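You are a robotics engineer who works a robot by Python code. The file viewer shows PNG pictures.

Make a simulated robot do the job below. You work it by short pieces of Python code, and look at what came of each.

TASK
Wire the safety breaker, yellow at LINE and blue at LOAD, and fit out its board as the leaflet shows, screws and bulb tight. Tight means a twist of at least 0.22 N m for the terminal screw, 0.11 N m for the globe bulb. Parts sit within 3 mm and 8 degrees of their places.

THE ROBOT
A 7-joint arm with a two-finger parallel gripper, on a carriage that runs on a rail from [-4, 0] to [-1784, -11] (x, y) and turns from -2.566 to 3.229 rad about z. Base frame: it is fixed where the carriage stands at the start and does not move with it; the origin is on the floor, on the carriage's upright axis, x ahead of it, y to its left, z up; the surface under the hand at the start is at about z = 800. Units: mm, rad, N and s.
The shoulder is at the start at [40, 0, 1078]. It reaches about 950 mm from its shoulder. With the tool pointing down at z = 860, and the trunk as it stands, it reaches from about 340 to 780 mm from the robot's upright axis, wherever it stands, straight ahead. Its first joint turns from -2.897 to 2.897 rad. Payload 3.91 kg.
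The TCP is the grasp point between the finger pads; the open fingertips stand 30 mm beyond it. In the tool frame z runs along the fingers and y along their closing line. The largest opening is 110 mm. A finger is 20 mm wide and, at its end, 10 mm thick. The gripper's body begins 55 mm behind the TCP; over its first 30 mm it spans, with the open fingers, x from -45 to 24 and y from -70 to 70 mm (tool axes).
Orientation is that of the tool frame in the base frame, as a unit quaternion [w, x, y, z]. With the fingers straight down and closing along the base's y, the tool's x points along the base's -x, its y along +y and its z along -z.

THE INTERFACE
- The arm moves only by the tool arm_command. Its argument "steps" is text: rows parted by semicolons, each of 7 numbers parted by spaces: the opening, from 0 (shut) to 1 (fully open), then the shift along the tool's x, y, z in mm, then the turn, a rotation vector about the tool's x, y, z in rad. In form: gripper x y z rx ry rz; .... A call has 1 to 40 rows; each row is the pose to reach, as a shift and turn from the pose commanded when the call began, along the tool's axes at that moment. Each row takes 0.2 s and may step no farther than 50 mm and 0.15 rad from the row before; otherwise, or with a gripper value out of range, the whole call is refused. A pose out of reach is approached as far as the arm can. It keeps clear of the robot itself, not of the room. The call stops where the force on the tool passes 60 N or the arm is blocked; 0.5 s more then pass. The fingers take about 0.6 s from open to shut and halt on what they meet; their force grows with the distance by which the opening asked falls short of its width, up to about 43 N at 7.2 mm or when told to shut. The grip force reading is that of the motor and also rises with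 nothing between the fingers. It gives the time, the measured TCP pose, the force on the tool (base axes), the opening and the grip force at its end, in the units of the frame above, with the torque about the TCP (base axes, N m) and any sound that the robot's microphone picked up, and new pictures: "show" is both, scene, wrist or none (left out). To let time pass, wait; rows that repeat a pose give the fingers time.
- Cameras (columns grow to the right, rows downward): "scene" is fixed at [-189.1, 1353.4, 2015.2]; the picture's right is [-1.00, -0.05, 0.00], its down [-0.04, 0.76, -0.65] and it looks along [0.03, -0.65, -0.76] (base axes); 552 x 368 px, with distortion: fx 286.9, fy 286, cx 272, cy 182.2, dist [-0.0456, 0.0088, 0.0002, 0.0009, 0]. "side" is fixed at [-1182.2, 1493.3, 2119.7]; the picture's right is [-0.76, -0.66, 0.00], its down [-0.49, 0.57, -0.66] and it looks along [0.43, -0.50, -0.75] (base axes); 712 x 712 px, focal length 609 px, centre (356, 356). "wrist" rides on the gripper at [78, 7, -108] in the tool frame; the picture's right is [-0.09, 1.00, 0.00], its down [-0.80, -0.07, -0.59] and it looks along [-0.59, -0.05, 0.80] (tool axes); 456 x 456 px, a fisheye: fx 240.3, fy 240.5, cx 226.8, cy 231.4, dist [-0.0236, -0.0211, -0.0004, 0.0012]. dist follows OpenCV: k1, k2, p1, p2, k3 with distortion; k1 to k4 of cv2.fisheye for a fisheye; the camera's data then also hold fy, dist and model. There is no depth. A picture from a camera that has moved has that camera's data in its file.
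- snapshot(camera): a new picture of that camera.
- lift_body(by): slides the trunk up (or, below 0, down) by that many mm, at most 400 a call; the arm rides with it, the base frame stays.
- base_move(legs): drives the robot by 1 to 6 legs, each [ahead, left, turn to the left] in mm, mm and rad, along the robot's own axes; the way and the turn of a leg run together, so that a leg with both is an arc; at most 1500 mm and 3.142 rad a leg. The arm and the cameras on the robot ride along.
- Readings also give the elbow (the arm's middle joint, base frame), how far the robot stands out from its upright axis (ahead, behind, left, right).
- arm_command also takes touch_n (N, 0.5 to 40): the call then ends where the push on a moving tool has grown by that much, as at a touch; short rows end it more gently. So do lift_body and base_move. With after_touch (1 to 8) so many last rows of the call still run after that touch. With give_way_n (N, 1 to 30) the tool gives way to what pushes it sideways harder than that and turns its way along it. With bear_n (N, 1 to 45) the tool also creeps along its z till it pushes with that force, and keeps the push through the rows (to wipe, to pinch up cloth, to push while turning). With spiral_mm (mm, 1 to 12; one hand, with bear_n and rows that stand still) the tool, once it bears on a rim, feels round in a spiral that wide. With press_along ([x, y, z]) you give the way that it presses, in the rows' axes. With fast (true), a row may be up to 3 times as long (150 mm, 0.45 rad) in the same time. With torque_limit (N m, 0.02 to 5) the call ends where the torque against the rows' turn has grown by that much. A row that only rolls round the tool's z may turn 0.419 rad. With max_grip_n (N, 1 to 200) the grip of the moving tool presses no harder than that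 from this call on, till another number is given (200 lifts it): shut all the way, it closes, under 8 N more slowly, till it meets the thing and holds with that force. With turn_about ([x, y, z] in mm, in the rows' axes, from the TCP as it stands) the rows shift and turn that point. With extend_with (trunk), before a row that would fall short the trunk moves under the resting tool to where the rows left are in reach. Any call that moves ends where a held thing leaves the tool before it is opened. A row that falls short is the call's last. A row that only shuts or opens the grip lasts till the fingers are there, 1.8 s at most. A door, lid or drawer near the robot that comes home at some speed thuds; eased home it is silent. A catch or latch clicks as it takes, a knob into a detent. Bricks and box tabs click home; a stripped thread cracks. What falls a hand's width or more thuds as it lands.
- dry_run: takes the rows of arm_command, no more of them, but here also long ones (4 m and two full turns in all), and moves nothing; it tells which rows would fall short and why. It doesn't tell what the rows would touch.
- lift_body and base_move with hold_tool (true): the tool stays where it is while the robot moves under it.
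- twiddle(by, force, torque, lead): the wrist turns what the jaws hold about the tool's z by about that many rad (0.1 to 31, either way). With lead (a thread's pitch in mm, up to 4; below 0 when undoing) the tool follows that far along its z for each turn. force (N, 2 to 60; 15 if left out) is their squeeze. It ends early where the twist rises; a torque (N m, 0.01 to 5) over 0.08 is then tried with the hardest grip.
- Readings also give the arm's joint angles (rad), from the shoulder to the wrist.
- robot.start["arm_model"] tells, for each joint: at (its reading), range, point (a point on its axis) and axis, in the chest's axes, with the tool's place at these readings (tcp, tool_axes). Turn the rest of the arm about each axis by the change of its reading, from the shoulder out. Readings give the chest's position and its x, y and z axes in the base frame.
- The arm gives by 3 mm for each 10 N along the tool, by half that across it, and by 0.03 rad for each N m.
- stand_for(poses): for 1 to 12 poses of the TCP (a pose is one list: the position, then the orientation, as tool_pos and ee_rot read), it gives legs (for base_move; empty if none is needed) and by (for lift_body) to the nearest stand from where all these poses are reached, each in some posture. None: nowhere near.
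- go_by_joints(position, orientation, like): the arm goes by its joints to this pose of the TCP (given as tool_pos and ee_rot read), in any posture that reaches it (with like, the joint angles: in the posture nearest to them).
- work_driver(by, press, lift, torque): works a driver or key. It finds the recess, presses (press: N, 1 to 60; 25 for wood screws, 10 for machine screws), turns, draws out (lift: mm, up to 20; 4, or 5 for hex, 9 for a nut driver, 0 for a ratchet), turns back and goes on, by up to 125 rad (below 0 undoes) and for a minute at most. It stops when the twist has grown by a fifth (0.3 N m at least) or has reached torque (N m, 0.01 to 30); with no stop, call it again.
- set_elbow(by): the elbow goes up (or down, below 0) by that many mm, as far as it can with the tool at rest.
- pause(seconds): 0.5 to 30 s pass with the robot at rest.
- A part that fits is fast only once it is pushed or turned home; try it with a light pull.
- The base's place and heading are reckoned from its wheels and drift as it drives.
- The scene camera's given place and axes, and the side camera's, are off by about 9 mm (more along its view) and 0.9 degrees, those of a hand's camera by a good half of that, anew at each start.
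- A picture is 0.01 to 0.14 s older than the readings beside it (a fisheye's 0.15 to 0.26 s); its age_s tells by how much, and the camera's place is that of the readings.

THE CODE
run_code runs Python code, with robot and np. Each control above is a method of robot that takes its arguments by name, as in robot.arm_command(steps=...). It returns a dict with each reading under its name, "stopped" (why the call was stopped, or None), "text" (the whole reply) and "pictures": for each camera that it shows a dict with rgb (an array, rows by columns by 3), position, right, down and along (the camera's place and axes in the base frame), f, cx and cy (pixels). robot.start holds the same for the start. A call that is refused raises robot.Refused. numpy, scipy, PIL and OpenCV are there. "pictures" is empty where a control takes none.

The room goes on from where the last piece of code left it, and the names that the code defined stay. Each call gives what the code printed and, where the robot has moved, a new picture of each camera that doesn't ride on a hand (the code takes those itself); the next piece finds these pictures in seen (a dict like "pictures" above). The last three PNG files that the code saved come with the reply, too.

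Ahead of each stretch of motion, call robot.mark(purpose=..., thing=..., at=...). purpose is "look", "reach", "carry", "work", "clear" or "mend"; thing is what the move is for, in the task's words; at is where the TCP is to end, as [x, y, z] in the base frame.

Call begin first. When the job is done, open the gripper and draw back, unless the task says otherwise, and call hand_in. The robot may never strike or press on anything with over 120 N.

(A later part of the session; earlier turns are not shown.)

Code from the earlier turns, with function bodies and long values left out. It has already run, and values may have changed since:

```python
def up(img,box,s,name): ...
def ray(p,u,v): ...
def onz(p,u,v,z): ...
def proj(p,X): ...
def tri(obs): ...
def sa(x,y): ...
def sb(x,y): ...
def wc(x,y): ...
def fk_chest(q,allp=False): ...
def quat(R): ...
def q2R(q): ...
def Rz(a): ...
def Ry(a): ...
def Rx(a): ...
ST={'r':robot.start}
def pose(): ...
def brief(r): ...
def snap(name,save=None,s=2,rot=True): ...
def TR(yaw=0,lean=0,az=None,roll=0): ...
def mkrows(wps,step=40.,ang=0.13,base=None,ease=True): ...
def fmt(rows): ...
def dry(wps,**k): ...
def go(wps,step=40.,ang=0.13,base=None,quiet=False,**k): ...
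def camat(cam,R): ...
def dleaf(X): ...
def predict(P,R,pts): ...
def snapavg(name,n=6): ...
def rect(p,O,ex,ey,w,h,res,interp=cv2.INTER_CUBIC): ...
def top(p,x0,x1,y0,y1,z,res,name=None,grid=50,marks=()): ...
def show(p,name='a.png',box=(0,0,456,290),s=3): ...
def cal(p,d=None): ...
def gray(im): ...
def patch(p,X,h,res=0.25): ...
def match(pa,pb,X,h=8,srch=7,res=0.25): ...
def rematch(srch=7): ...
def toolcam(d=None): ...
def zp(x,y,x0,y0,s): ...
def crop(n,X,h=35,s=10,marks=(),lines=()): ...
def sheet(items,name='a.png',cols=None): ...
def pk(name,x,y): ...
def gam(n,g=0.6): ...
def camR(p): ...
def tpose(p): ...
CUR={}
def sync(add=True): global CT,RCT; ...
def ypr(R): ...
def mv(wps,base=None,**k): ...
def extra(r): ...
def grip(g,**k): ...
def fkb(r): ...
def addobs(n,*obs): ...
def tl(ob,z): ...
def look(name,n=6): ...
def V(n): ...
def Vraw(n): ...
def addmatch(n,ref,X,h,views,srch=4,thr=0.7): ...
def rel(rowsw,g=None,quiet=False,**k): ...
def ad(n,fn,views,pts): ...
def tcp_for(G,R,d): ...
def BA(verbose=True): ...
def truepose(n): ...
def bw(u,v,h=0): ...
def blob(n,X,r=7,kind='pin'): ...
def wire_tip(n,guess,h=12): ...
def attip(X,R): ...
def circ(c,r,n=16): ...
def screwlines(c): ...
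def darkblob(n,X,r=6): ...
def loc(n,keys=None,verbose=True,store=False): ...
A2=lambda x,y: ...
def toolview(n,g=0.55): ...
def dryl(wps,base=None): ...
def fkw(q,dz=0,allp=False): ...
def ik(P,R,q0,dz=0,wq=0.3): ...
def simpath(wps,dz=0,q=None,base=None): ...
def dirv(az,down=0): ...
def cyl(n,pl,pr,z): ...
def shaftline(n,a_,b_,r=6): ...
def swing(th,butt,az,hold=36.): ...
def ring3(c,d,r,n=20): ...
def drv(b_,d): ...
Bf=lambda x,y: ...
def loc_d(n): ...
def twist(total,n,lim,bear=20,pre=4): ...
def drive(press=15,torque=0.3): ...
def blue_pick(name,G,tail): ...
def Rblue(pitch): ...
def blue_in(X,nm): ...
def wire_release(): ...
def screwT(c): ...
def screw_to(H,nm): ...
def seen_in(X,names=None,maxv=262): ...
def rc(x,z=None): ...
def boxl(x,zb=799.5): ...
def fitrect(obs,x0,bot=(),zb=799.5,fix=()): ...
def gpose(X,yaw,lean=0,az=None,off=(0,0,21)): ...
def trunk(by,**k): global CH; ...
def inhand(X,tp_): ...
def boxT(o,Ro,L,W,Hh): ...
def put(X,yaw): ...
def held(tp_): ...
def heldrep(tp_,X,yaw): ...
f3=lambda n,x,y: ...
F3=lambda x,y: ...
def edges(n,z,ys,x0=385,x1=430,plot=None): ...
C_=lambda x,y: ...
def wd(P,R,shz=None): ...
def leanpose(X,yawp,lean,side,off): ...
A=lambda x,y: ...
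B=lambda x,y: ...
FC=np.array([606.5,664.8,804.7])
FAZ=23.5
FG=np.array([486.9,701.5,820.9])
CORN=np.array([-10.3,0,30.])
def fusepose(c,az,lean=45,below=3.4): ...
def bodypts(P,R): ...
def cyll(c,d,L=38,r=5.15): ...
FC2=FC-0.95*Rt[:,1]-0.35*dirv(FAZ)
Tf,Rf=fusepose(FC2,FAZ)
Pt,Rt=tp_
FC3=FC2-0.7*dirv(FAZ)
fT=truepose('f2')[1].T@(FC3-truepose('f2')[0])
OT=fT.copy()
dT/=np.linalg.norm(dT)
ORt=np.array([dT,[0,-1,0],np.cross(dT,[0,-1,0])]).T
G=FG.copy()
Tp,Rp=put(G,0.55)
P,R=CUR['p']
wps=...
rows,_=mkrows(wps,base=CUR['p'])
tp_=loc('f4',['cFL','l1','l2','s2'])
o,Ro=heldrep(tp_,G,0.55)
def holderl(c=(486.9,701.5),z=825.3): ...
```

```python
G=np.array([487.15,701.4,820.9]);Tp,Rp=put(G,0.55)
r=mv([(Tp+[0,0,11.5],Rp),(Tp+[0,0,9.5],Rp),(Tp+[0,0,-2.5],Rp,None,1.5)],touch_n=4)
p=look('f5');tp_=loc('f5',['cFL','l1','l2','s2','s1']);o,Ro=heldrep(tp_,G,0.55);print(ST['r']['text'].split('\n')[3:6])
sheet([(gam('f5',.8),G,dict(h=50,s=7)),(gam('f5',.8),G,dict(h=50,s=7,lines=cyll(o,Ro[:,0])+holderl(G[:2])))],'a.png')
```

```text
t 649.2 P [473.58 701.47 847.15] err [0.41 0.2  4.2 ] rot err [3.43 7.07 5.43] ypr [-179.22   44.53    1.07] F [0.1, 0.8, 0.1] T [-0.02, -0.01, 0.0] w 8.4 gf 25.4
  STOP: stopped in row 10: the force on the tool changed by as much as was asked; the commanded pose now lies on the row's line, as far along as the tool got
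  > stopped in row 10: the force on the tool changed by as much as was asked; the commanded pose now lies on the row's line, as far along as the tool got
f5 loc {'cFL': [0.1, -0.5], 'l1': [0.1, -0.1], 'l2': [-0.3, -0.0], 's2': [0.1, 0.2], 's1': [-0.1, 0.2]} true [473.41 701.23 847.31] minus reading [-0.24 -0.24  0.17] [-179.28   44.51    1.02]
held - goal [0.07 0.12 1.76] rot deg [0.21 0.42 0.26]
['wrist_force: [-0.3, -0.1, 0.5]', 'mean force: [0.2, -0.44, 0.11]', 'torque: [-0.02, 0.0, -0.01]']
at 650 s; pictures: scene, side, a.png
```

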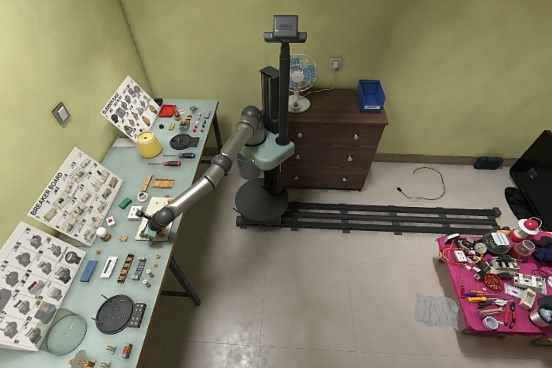

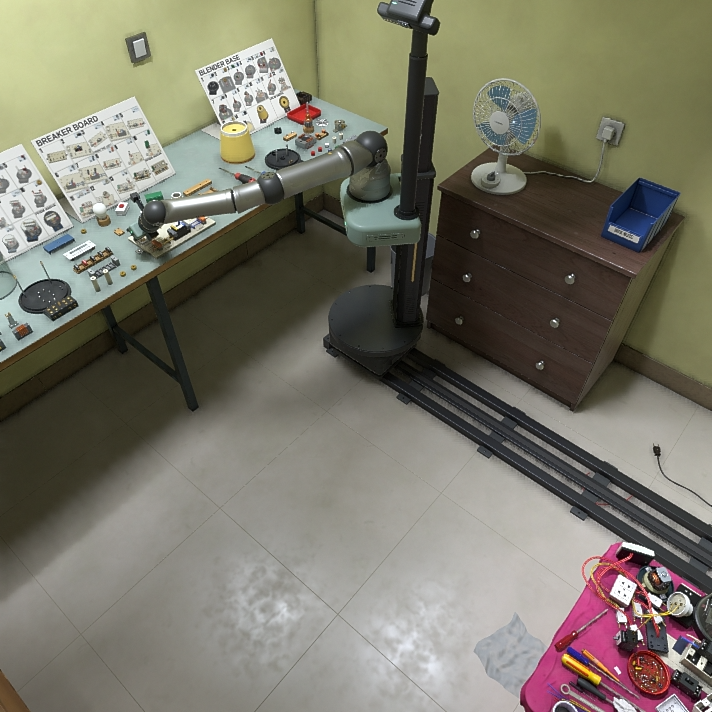

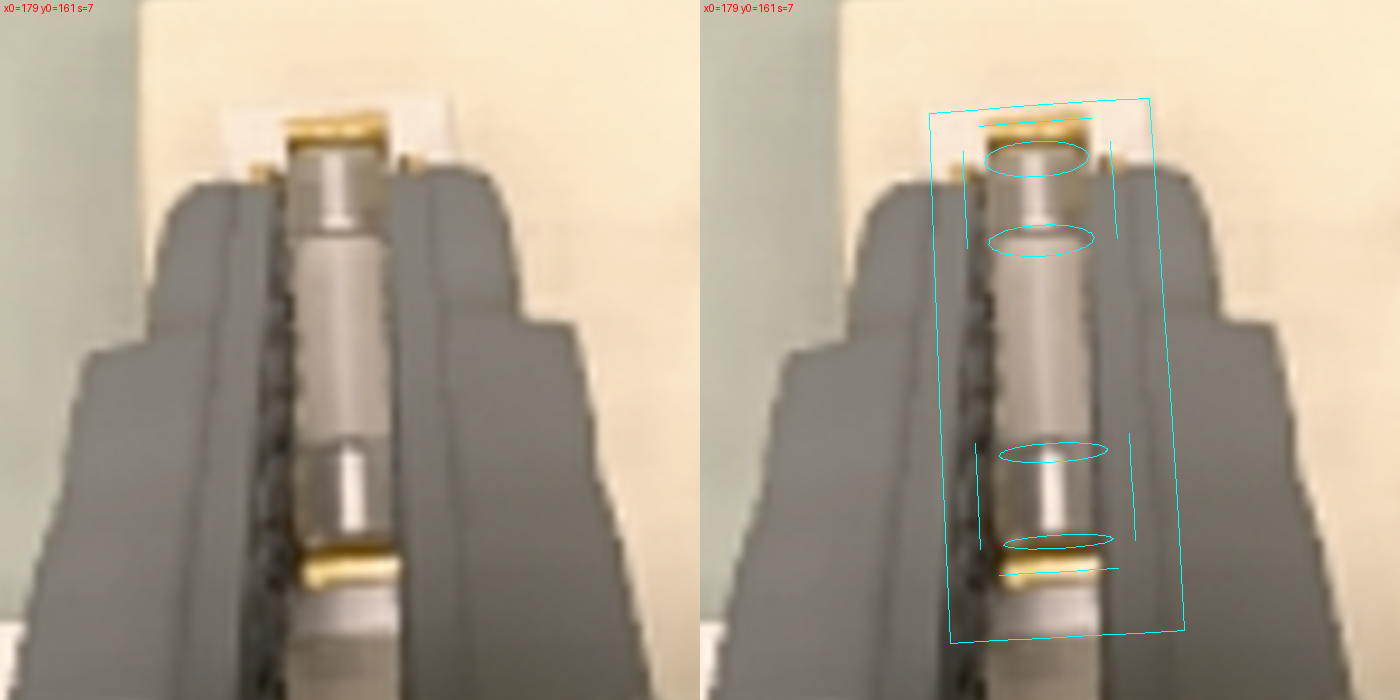

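```python
robot.mark(purpose='work',thing='fuse',at=Tp.tolist())
r=rel([(0,0,-1.0*i) for i in range(1,6)]+[(0,0,-5)]*2,touch_n=11)
p=look('f6');tp_=loc('f6',['cFL','l1','l2','s2','s1']);o,Ro=heldrep(tp_,G,0.55);print(ST['r']['text'].split('\n')[3:6])
sheet([(toolview('f5',.8),OT,dict(h=50,s=7)),(toolview('f6',.8),OT,dict(h=50,s=7))],'a.png')
```

```text
t 651.3 P [473.15 700.59 846.9 ] ypr [-179.43   44.9     0.96] F [0.1, 0.6, 8.9] T [-0.01, -0.11, 0.02] w 8.4 gf 25.9
  > mean force: [0.14, -0.65, 9.5]
f6 loc {'cFL': [0.0, -0.3], 'l1': [0.1, 0.0], 'l2': [-0.2, 0.1], 's2': [-0.0, 0.1], 's1': [-0.0, -0.0]} true [473.36 701.25 847.11] minus reading [0.2  0.66 0.2 ] [-179.44   44.92    0.97]
held - goal [0.19 0.14 1.65] rot deg [0.29 0.02 0.13]
['wrist_force: [0.4, -0.6, 9.3]', 'mean force: [-0.06, -0.44, 8.88]', 'torque: [-0.02, -0.1, 0.01]']
at 652 s; pictures: scene, side, a.png
```

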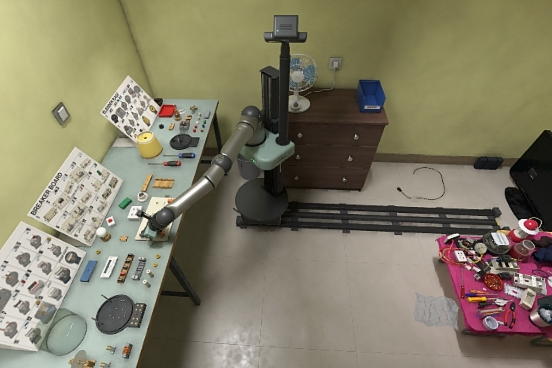

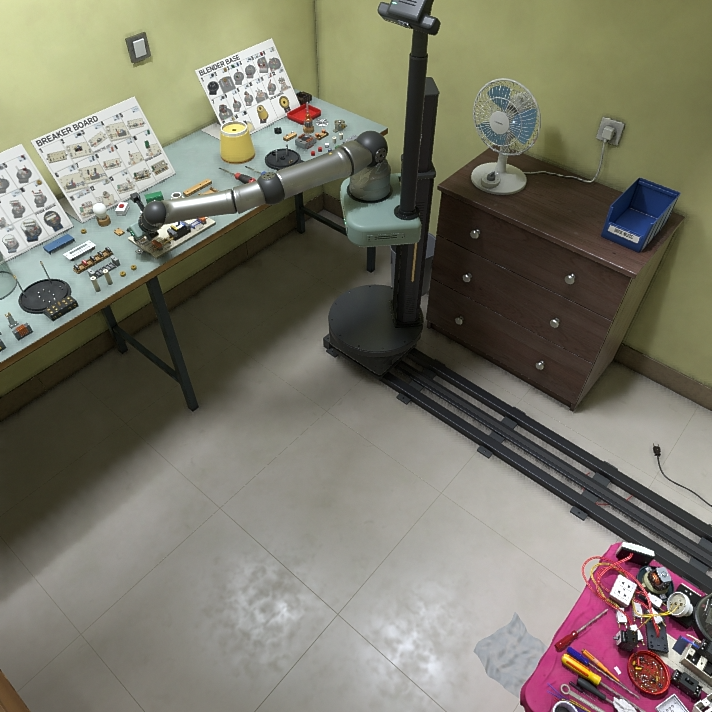

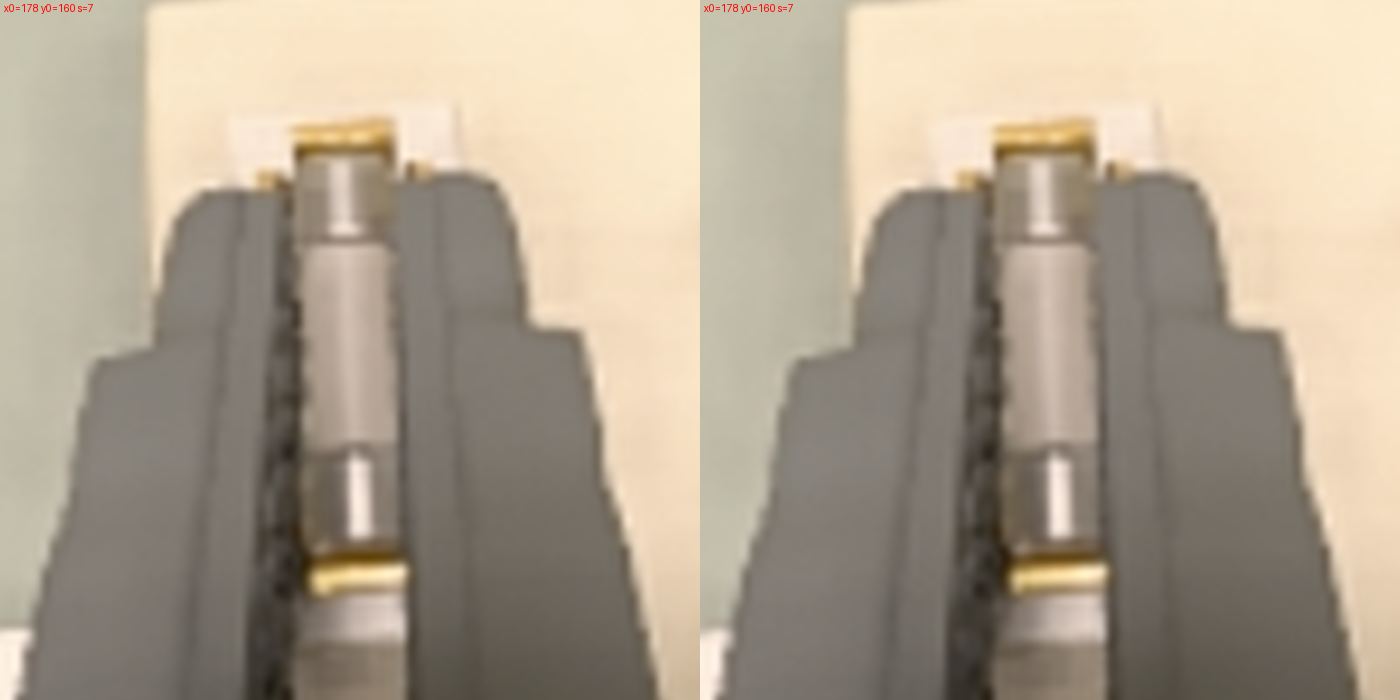

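```python
r=rel([(0,0,-1.0*i) for i in range(1,5)]+[(0,0,-4)]*3)
print(r['text'].split('\n')[3:6])
p=snapavg('f7');tp_=loc('f7',['cFL','l1','l2','s2','s1']);o,Ro=heldrep(tp_,G,0.55)
sheet([(toolview('f5',.8),OT,dict(h=50,s=7)),(toolview('f7',.8),OT,dict(h=50,s=7))],'a.png')
```

```text
t 653.3 P [474.22 701.24 847.49] ypr [-179.39   45.37    1.06] F [0.2, -1.4, 16.6] T [-0.04, -0.23, -0.02] w 8.4 gf 26.0
  > mean force: [-0.35, -1.71, 15.71]
['wrist_force: [0.2, -1.4, 16.6]', 'mean force: [-0.35, -1.71, 15.71]', 'torque: [-0.04, -0.23, -0.02]']
f7 loc {'cFL': [0.2, -0.2], 'l1': [0.1, -0.1], 'l2': [-0.1, 0.1], 's2': [-0.0, 0.1], 's1': [-0.1, 0.1]} true [473.15 701.34 846.88] minus reading [-1.07  0.1  -0.6 ] [-179.43   45.36    1.04]
held - goal [0.17 0.26 1.54] rot deg [ 0.34 -0.43  0.16]
at 653 s; pictures: scene, side, a.png
```

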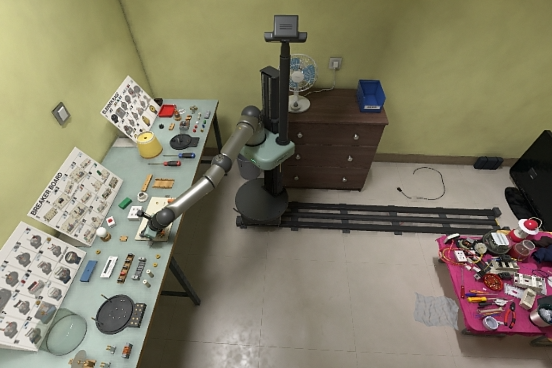

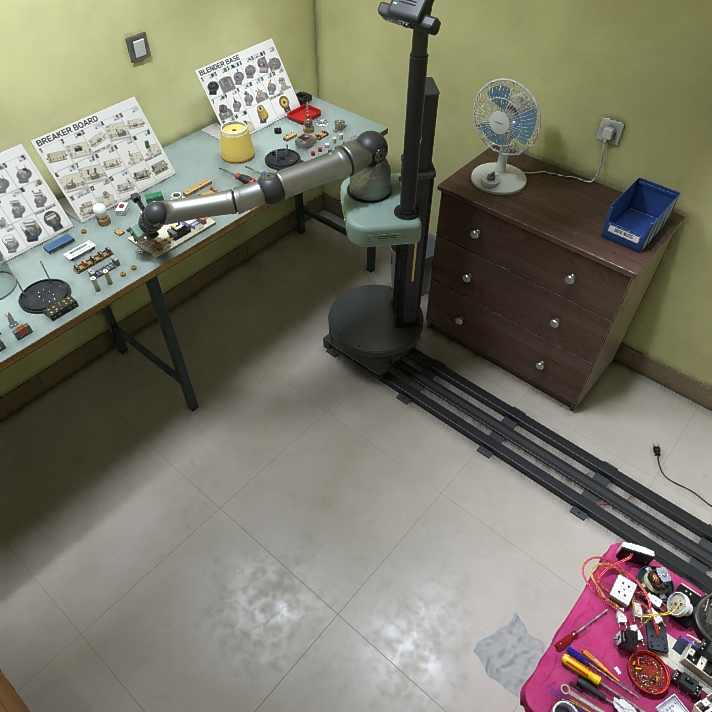

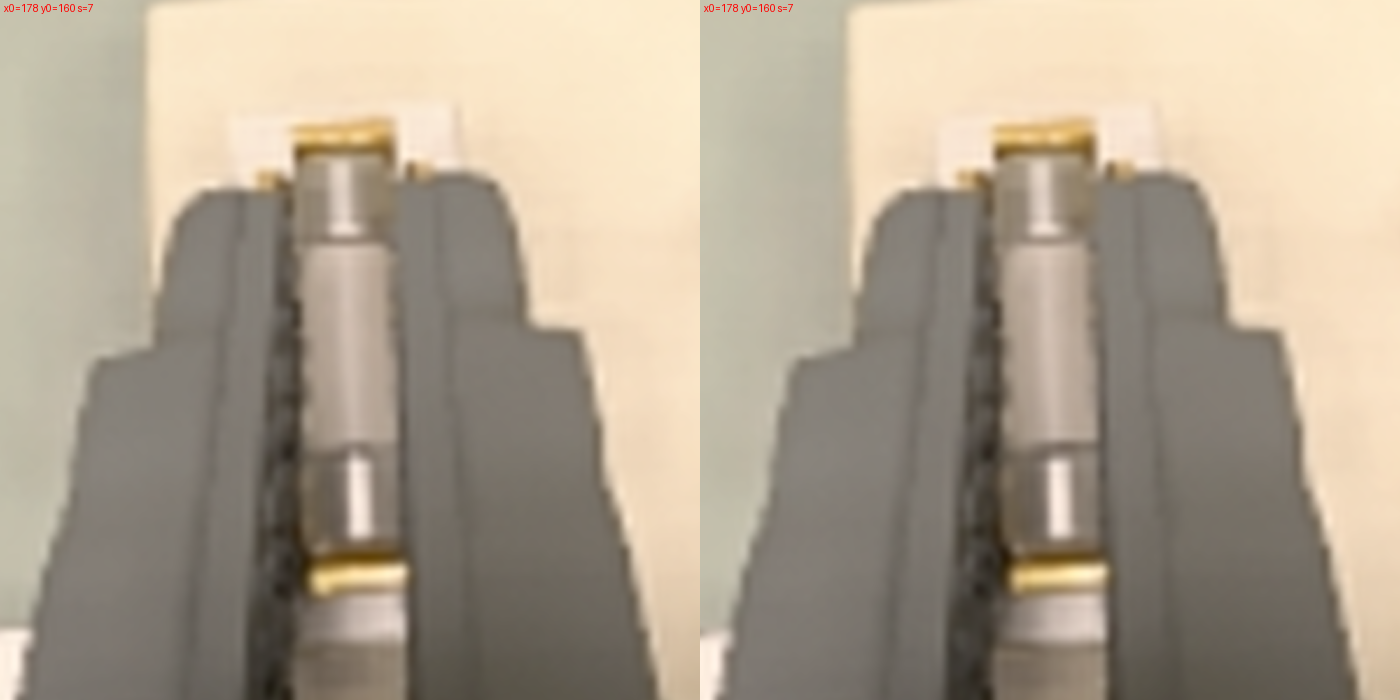

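```python
r=rel([(0,0,4),(0,0,8),(0,0,10),(0,0,11),(0,0,11),(0,0,11)])
p=snapavg('f8');tp_=loc('f8',['cFL','l1','l2','s2','s1']);o,Ro=heldrep(tp_,G,0.55)
```

```text
t 654.6 P [473.47 702.05 849.45] ypr [-179.3    44.52    0.99] F [0.3, -0.2, 0.0] T [0.0, 0.01, 0.01] w 8.4 gf 25.5
  > mean force: [0.1, 0.14, -0.11]
f8 loc {'cFL': [0.2, -0.3], 'l1': [0.1, 0.0], 'l2': [-0.1, -0.0], 's2': [0.0, 0.1], 's1': [-0.2, 0.2]} true [473.36 701.38 848.69] minus reading [-0.11 -0.67 -0.76] [-179.34   44.52    0.95]
held - goal [0.02 0.25 3.14] rot deg [0.2  0.41 0.19]
at 655 s; pictures: scene, side
```

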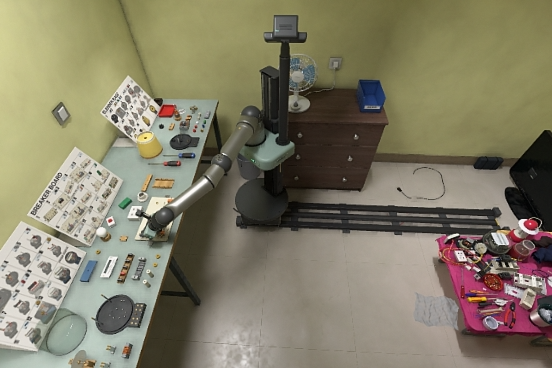

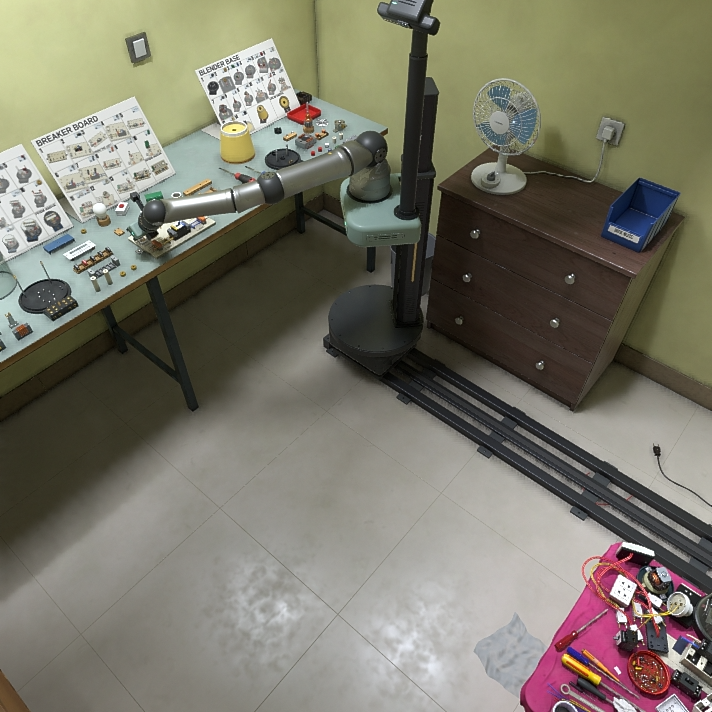

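```python
robot.mark(purpose='carry',thing='fuse',at=(CUR['p'][0]-[0,0,1.5]).tolist())
r=rel([(0,0,-1.2),(0,0,-2.4),(0,0,-3.4)],touch_n=2)
robot.mark(purpose='clear',thing='fuse',at=(CUR['p'][0]+[0,0,30]).tolist())
grip(0.145)
p=look('f9');tp_=loc('f9',['cFL','l1','l2','s2','s1']);Pt,Rt=tp_
mv([(Pt+[0,0,12],Rt,0.145,6),(Pt+[0,-4,28],Rt,0.3),(Pt+[6,-62,44],Rz(np.radians(4))@Rt,0.36)])
p=look('f10');tp_=loc('f10',['cFL','l1','l2','s2','s1','LAMP'])
sheet([(gam('f9',.8),G,dict(h=50,s=7)),(gam('f10',1),G,dict(h=35,s=10))],'a.png');show(V('f10'),'b.png')
```

```text
t 655.9 P [472.7  702.24 847.11] ypr [-179.3    44.4     0.99] F [-0.2, 0.5, 1.8] T [0.02, -0.04, -0.04] w 8.4 gf 25.4
  STOP: stopped in row 3: the force on the tool changed by as much as was asked; the commanded pose now lies on the row's line, as far along as the tool got
  > stopped in row 3: the force on the tool changed by as much as was asked; the commanded pose now lies on the row's line, as far along as the tool got
t 656.6 P [472.7  702.24 847.21] ypr [-179.3    44.4     0.99] F [-1.1, 0.0, -0.2] T [-0.02, 0.0, 0.02] w 15.3 gf 0.0
  > mean force: [-0.05, -0.08, 0.02]
f9 loc {'cFL': [0.1, -0.3], 'l1': [0.1, -0.1], 'l2': [-0.1, 0.0], 's2': [0.1, 0.1], 's1': [-0.1, 0.1]} true [473.19 701.46 847.4 ] minus reading [ 0.48 -0.78  0.19] [-179.32   44.42    0.97]
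t 658.6 P [479.29 639.11 891.22] err [ 0.11 -0.35 -0.18] rot err [-4.49 -6.96 -1.43] ypr [-175.28   44.79    4.59] F [0.2, -0.5, 0.1] T [0.01, 0.02, 0.05] w 39.2 gf 0.1
f10 loc {'cFL': [0.0, -0.2], 'l1': [0.1, 0.0], 'l2': [0.2, -0.0], 's2': [-0.5, 0.1], 's1': [-0.1, 0.1]} true [479.36 639.24 890.68] minus reading [-0.17  0.42 -0.54] [-175.39   44.84    4.4 ]
at 659 s; pictures: scene, side, a.png, b.png
```

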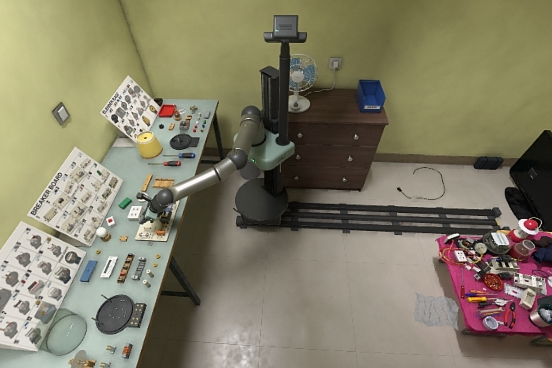

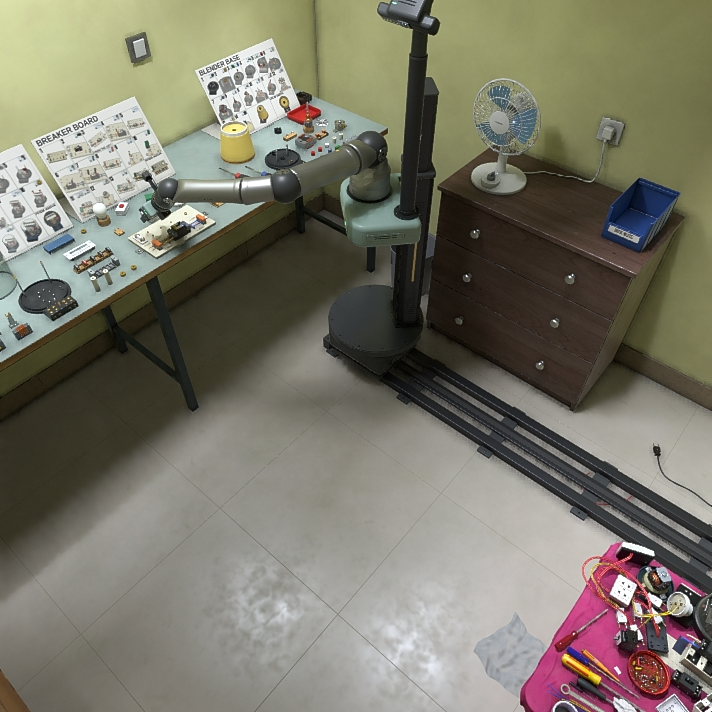

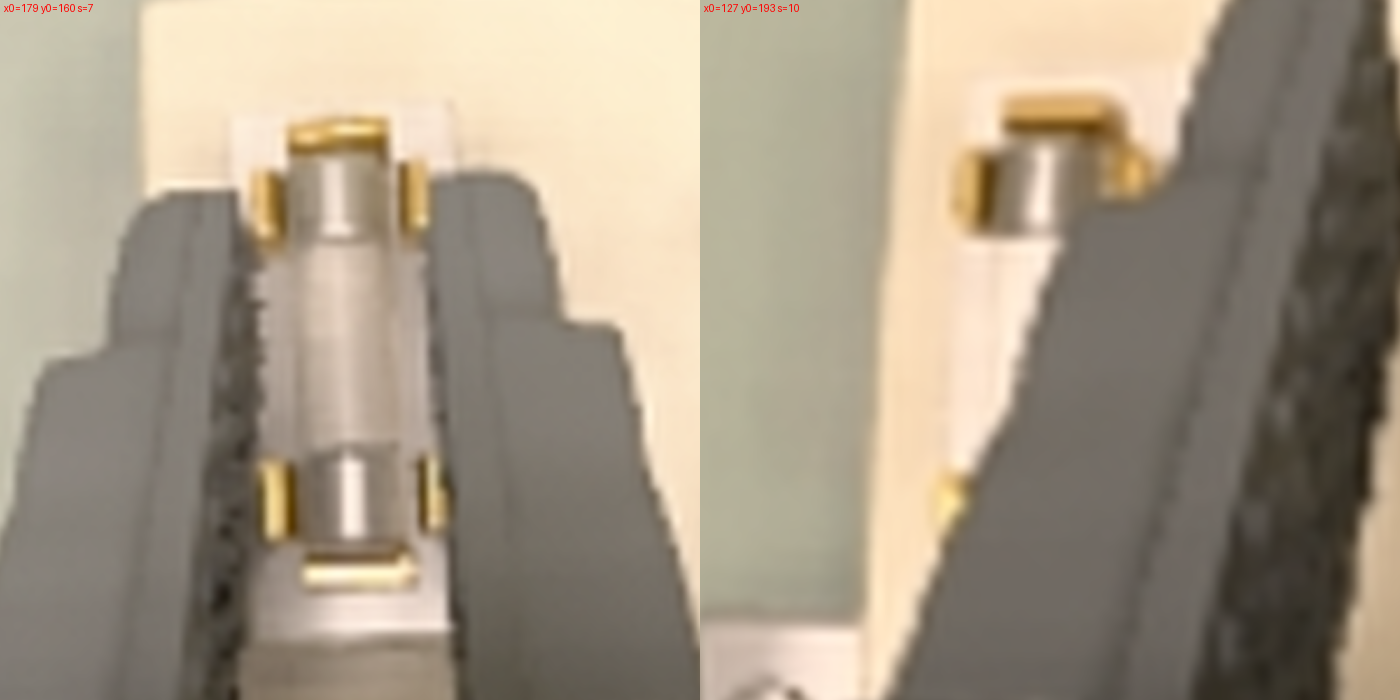

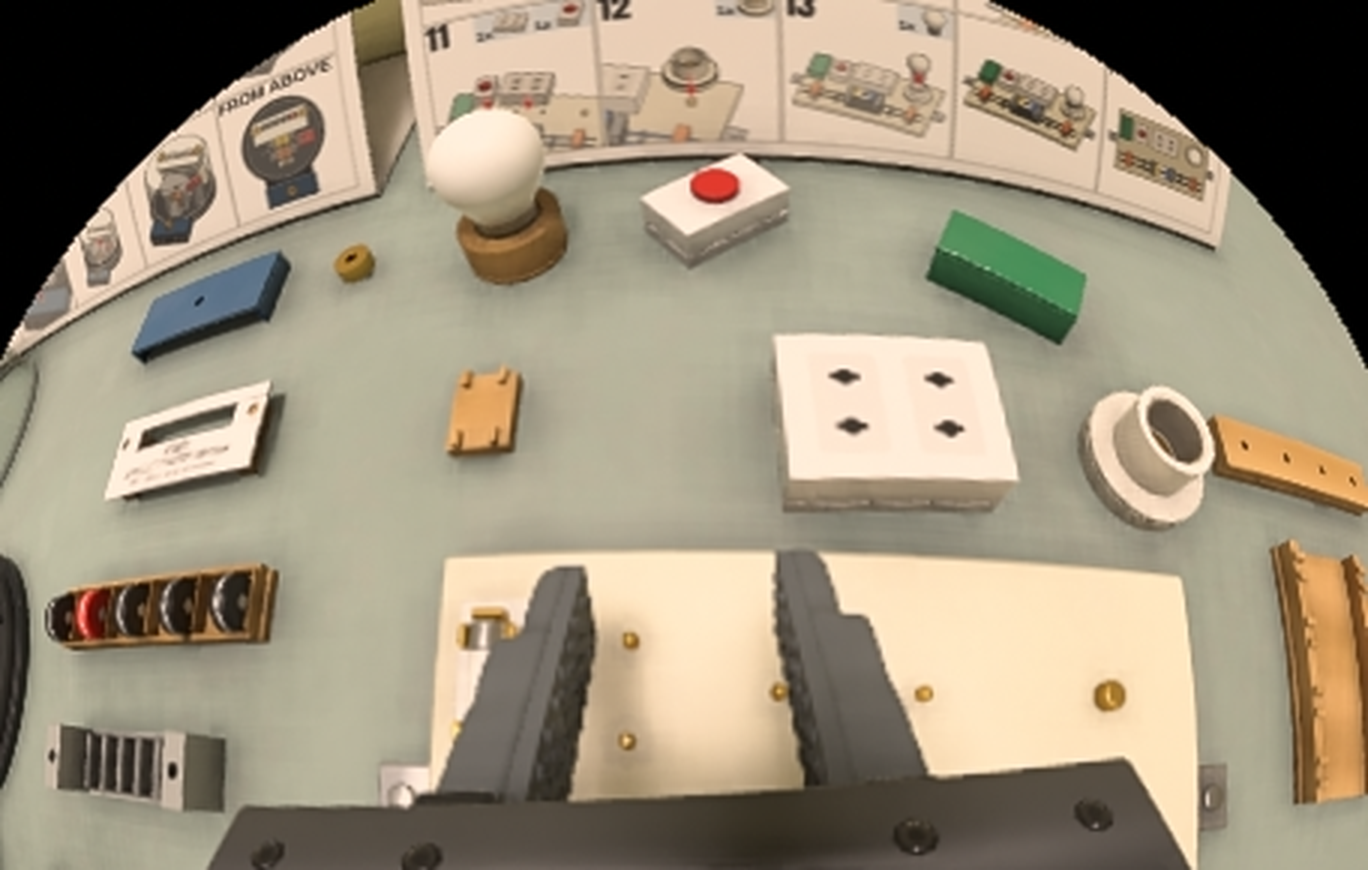

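```python
A=lambda x,y:pk('a.png',x,y)
print('cap',tri([A(339,196),A(1046,190)]),'end stop',tri([A(338,128),A(1055,107)]))
sheet([(gam('f10',1),G,dict(h=35,s=10,lines=cyll(np.array([487.15,701.5,z]),dirv(0.55)))) for z in(820.9,822.6)],'a.png')
for n in('f1','f2','f3'):pass
GC=np.array([662,517,812.])
sheet([(gam(n,.8),GC,dict(h=40,s=6)) for n in('f1','f10','f6','e3','k3','c8')],'b.png',3)
SW=np.array([688,635,812.])
sheet([(gam(n,1.2),SW,dict(h=40,s=6)) for n in('f1','f10','f6','e3','k6','k11')],'c.png',3)
```

```text
cap (array([501.31, 701.62, 826.48]), [[0.1, 0.3], [-0.1, -0.2]]) end stop (array([508.78, 701.53, 825.89]), [[-0.0, -0.0], [0.0, 0.0]])
at 659 s; pictures: a.png, b.png, c.png
```

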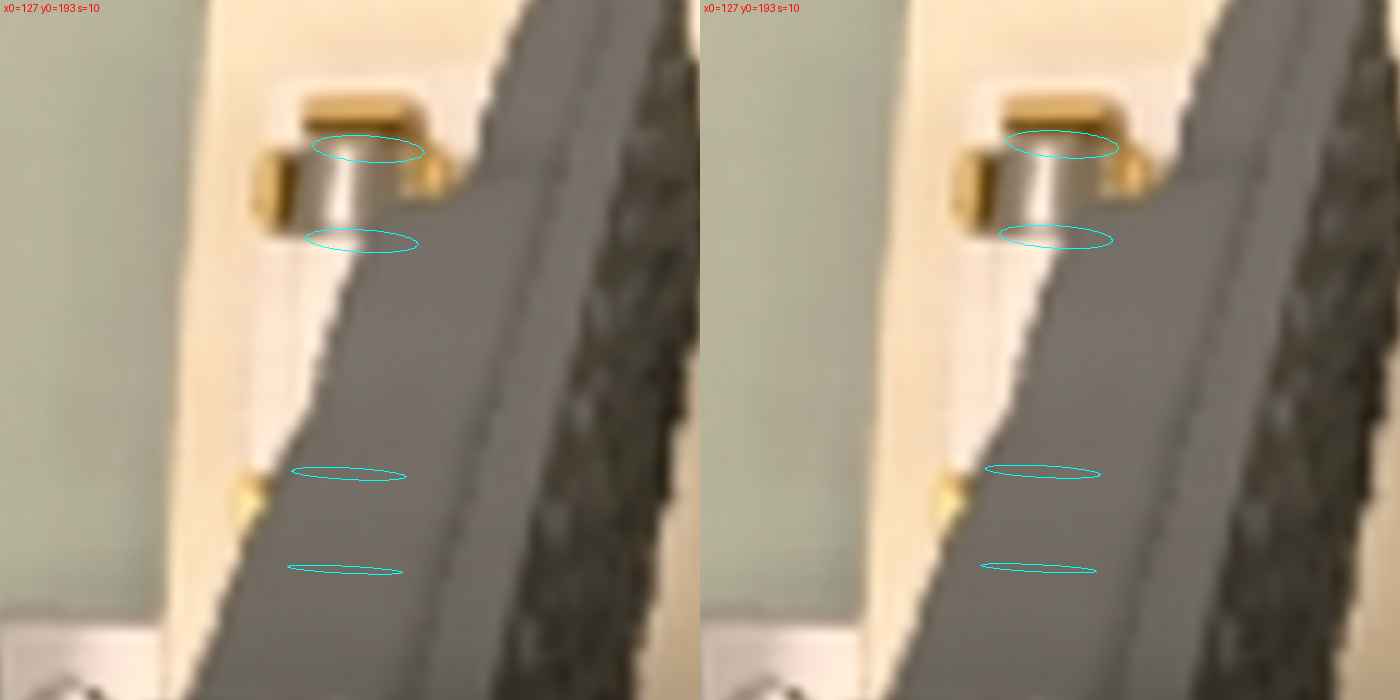

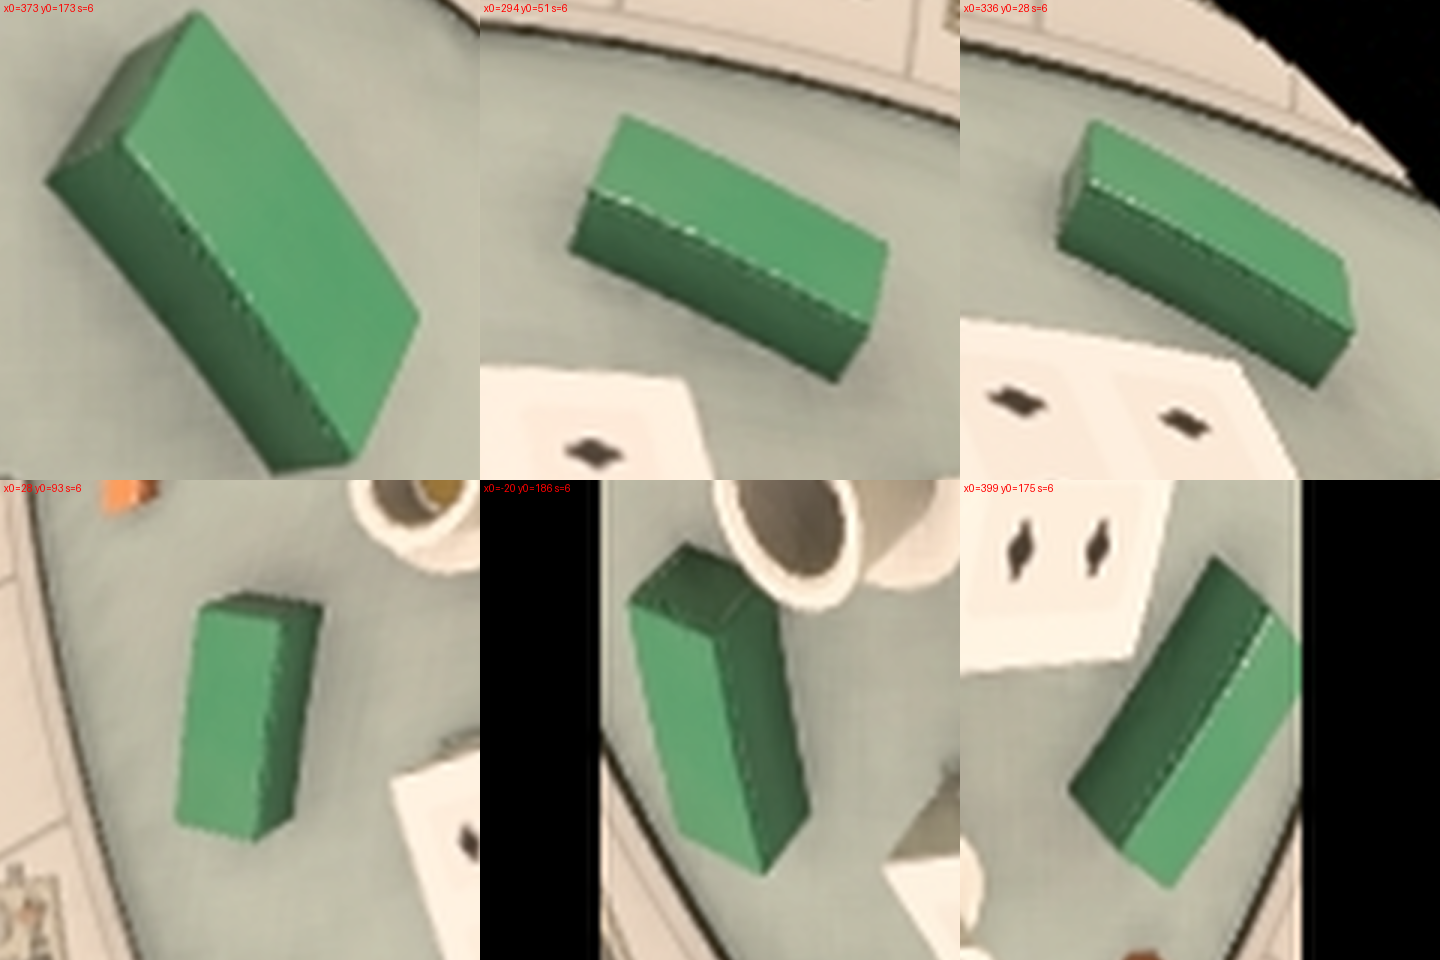

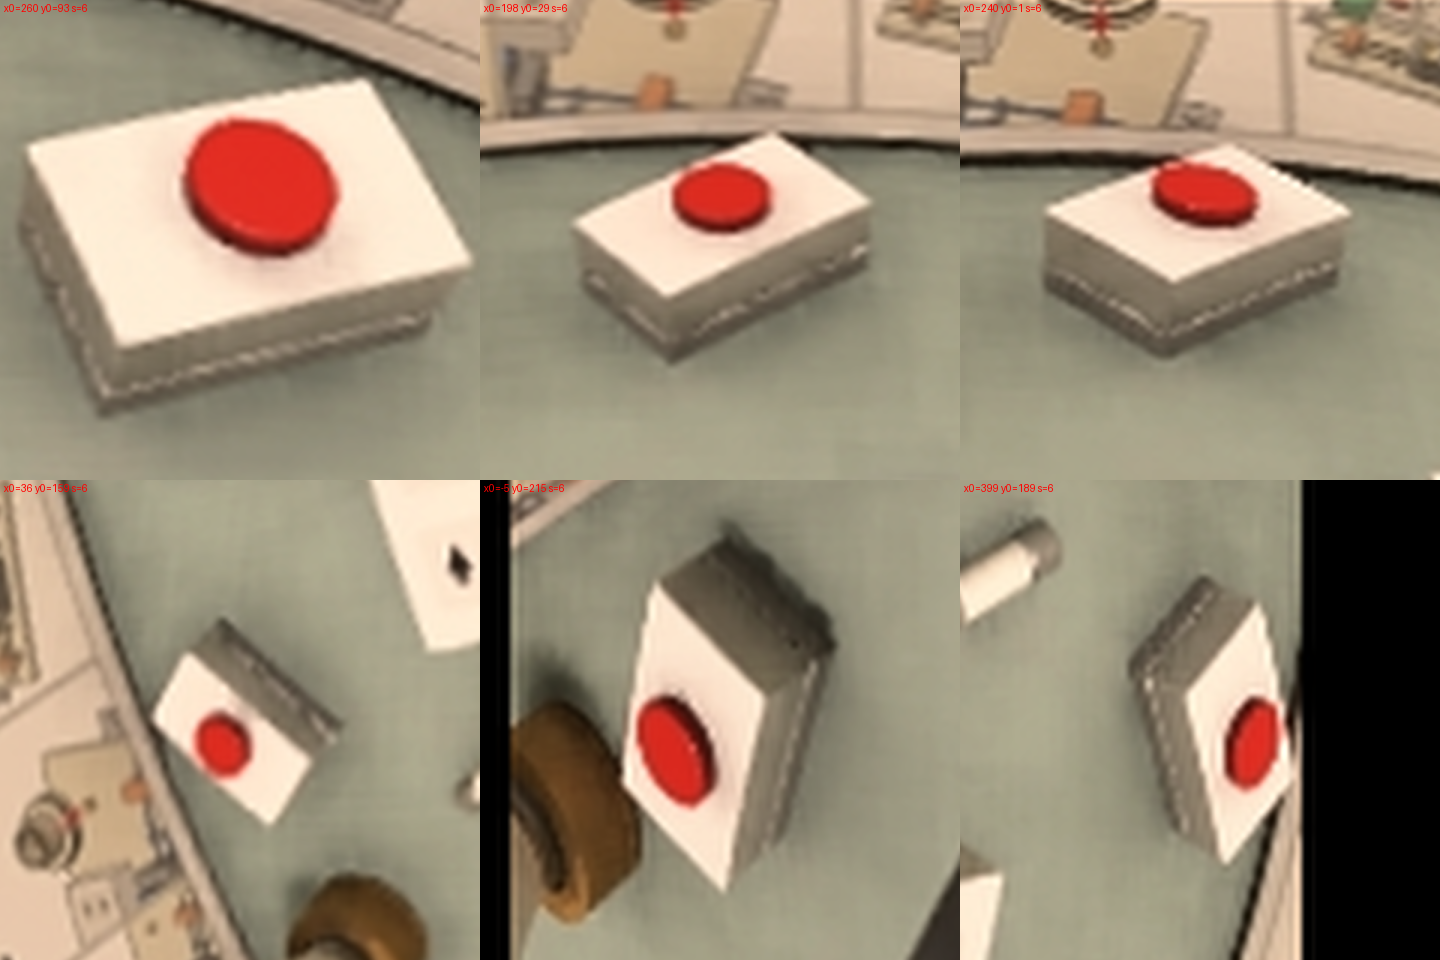

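```python
B=lambda x,y:pk('b.png',x,y);C_=lambda x,y:pk('c.png',x,y)
o_=[B(*q) for q in[(197,8),(421,317),(353,463),(122,139),(624,114),(889,244),(870,326),(588,187),(1092,118),(1341,259),(1356,331),(1088,178),(201,606),(277,620),(255,843),(175,822),(628,603),(715,637),(765,877),(678,832),(1270,611),(1120,850),(1169,890)]]
bt=[B(*q) for q in[(45,181),(275,475),(568,250),(836,385),(1056,245),(1315,390),(325,604),(294,818),(685,542),(810,812),(1215,554),(1068,790)]]
for q in o_[4:8]:print(onz(*q,822))
XG=fitrect(o_,[662,517,822,70,60,28]);XGb=fitrect(o_,XG,bot=bt)
o_=[C_(*q) for q in[(26,149),(365,78),(474,262),(121,349),(573,221),(773,130),(873,202),(666,298),(1044,211),(1230,143),(1354,212),(1175,283),(190,652),(313,759),(269,826),(151,720),(657,580),(767,695),(725,892),(621,780),(1257,600),(1185,696),(1226,865)]]
bt=[C_(*q) for q in[(103,416),(430,330),(672,364),(580,288),(868,266),(1166,359),(1045,292),(1338,283),(222,618),(343,725),(1204,577),(1128,668)]]
for q in o_[4:8]:print(onz(*q,822))
XS=fitrect(o_,[692,637,822,-50,50,32]);fitrect(o_,XS,bot=bt)
print('button',tri([C_(263,182),C_(722,195),C_(1206,191),C_(222,746),C_(670,753),C_(1256,744)]))
SO=np.array([579,578,815.]);LH=np.array([580,468,815.]);BU=np.array([684,724,845.])
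sheet([(gam(n,1.3),SO,dict(h=58,s=4)) for n in('f10','f6','e3','e8','c8','v8')],'a.png',3)
sheet([(gam(n,1.2),LH,dict(h=40,s=6)) for n in('f10','f6','e3','k3','v8','e1')],'b.png',3)
sheet([(gam(n,1.2),BU,dict(h=58,s=4)) for n in('f1','f2','f10','f6','e3','e1')],'c.png',3)
```

```text
[687.89 536.78 822.  ]
[662.56 481.09 822.  ]
[636.2  493.75 822.  ]
[661.84 549.55 822.  ]
[662.06 515.12 822.    64.74  61.24  29.14] rms px 0.2797603654933174 max 0.5315968687605448
[662.43 514.85 821.7   64.81  61.46  28.92] rms px 0.40660460913807833 max 1.0843065623848247
[684.63 664.98 822.  ]
[717.1  624.51 822.  ]
[691.1  605.05 822.  ]
[659.14 645.94 822.  ]
[688.67 635.32 821.47 -51.8   51.91  31.75] rms px 0.7218970484378964 max 2.6872216788138985
[689.03 635.2  821.28 -51.78  51.87  31.58] rms px 0.8600176444650334 max 3.1832358646381635
button (array([688.8 , 635.5 , 826.32]), [[0.2, -0.6], [-0.2, -0.8], [-0.6, -0.7], [-0.6, 0.1], [0.2, 0.6], [-2.0, -0.3]])
at 659 s; pictures: a.png, b.png, c.png
```

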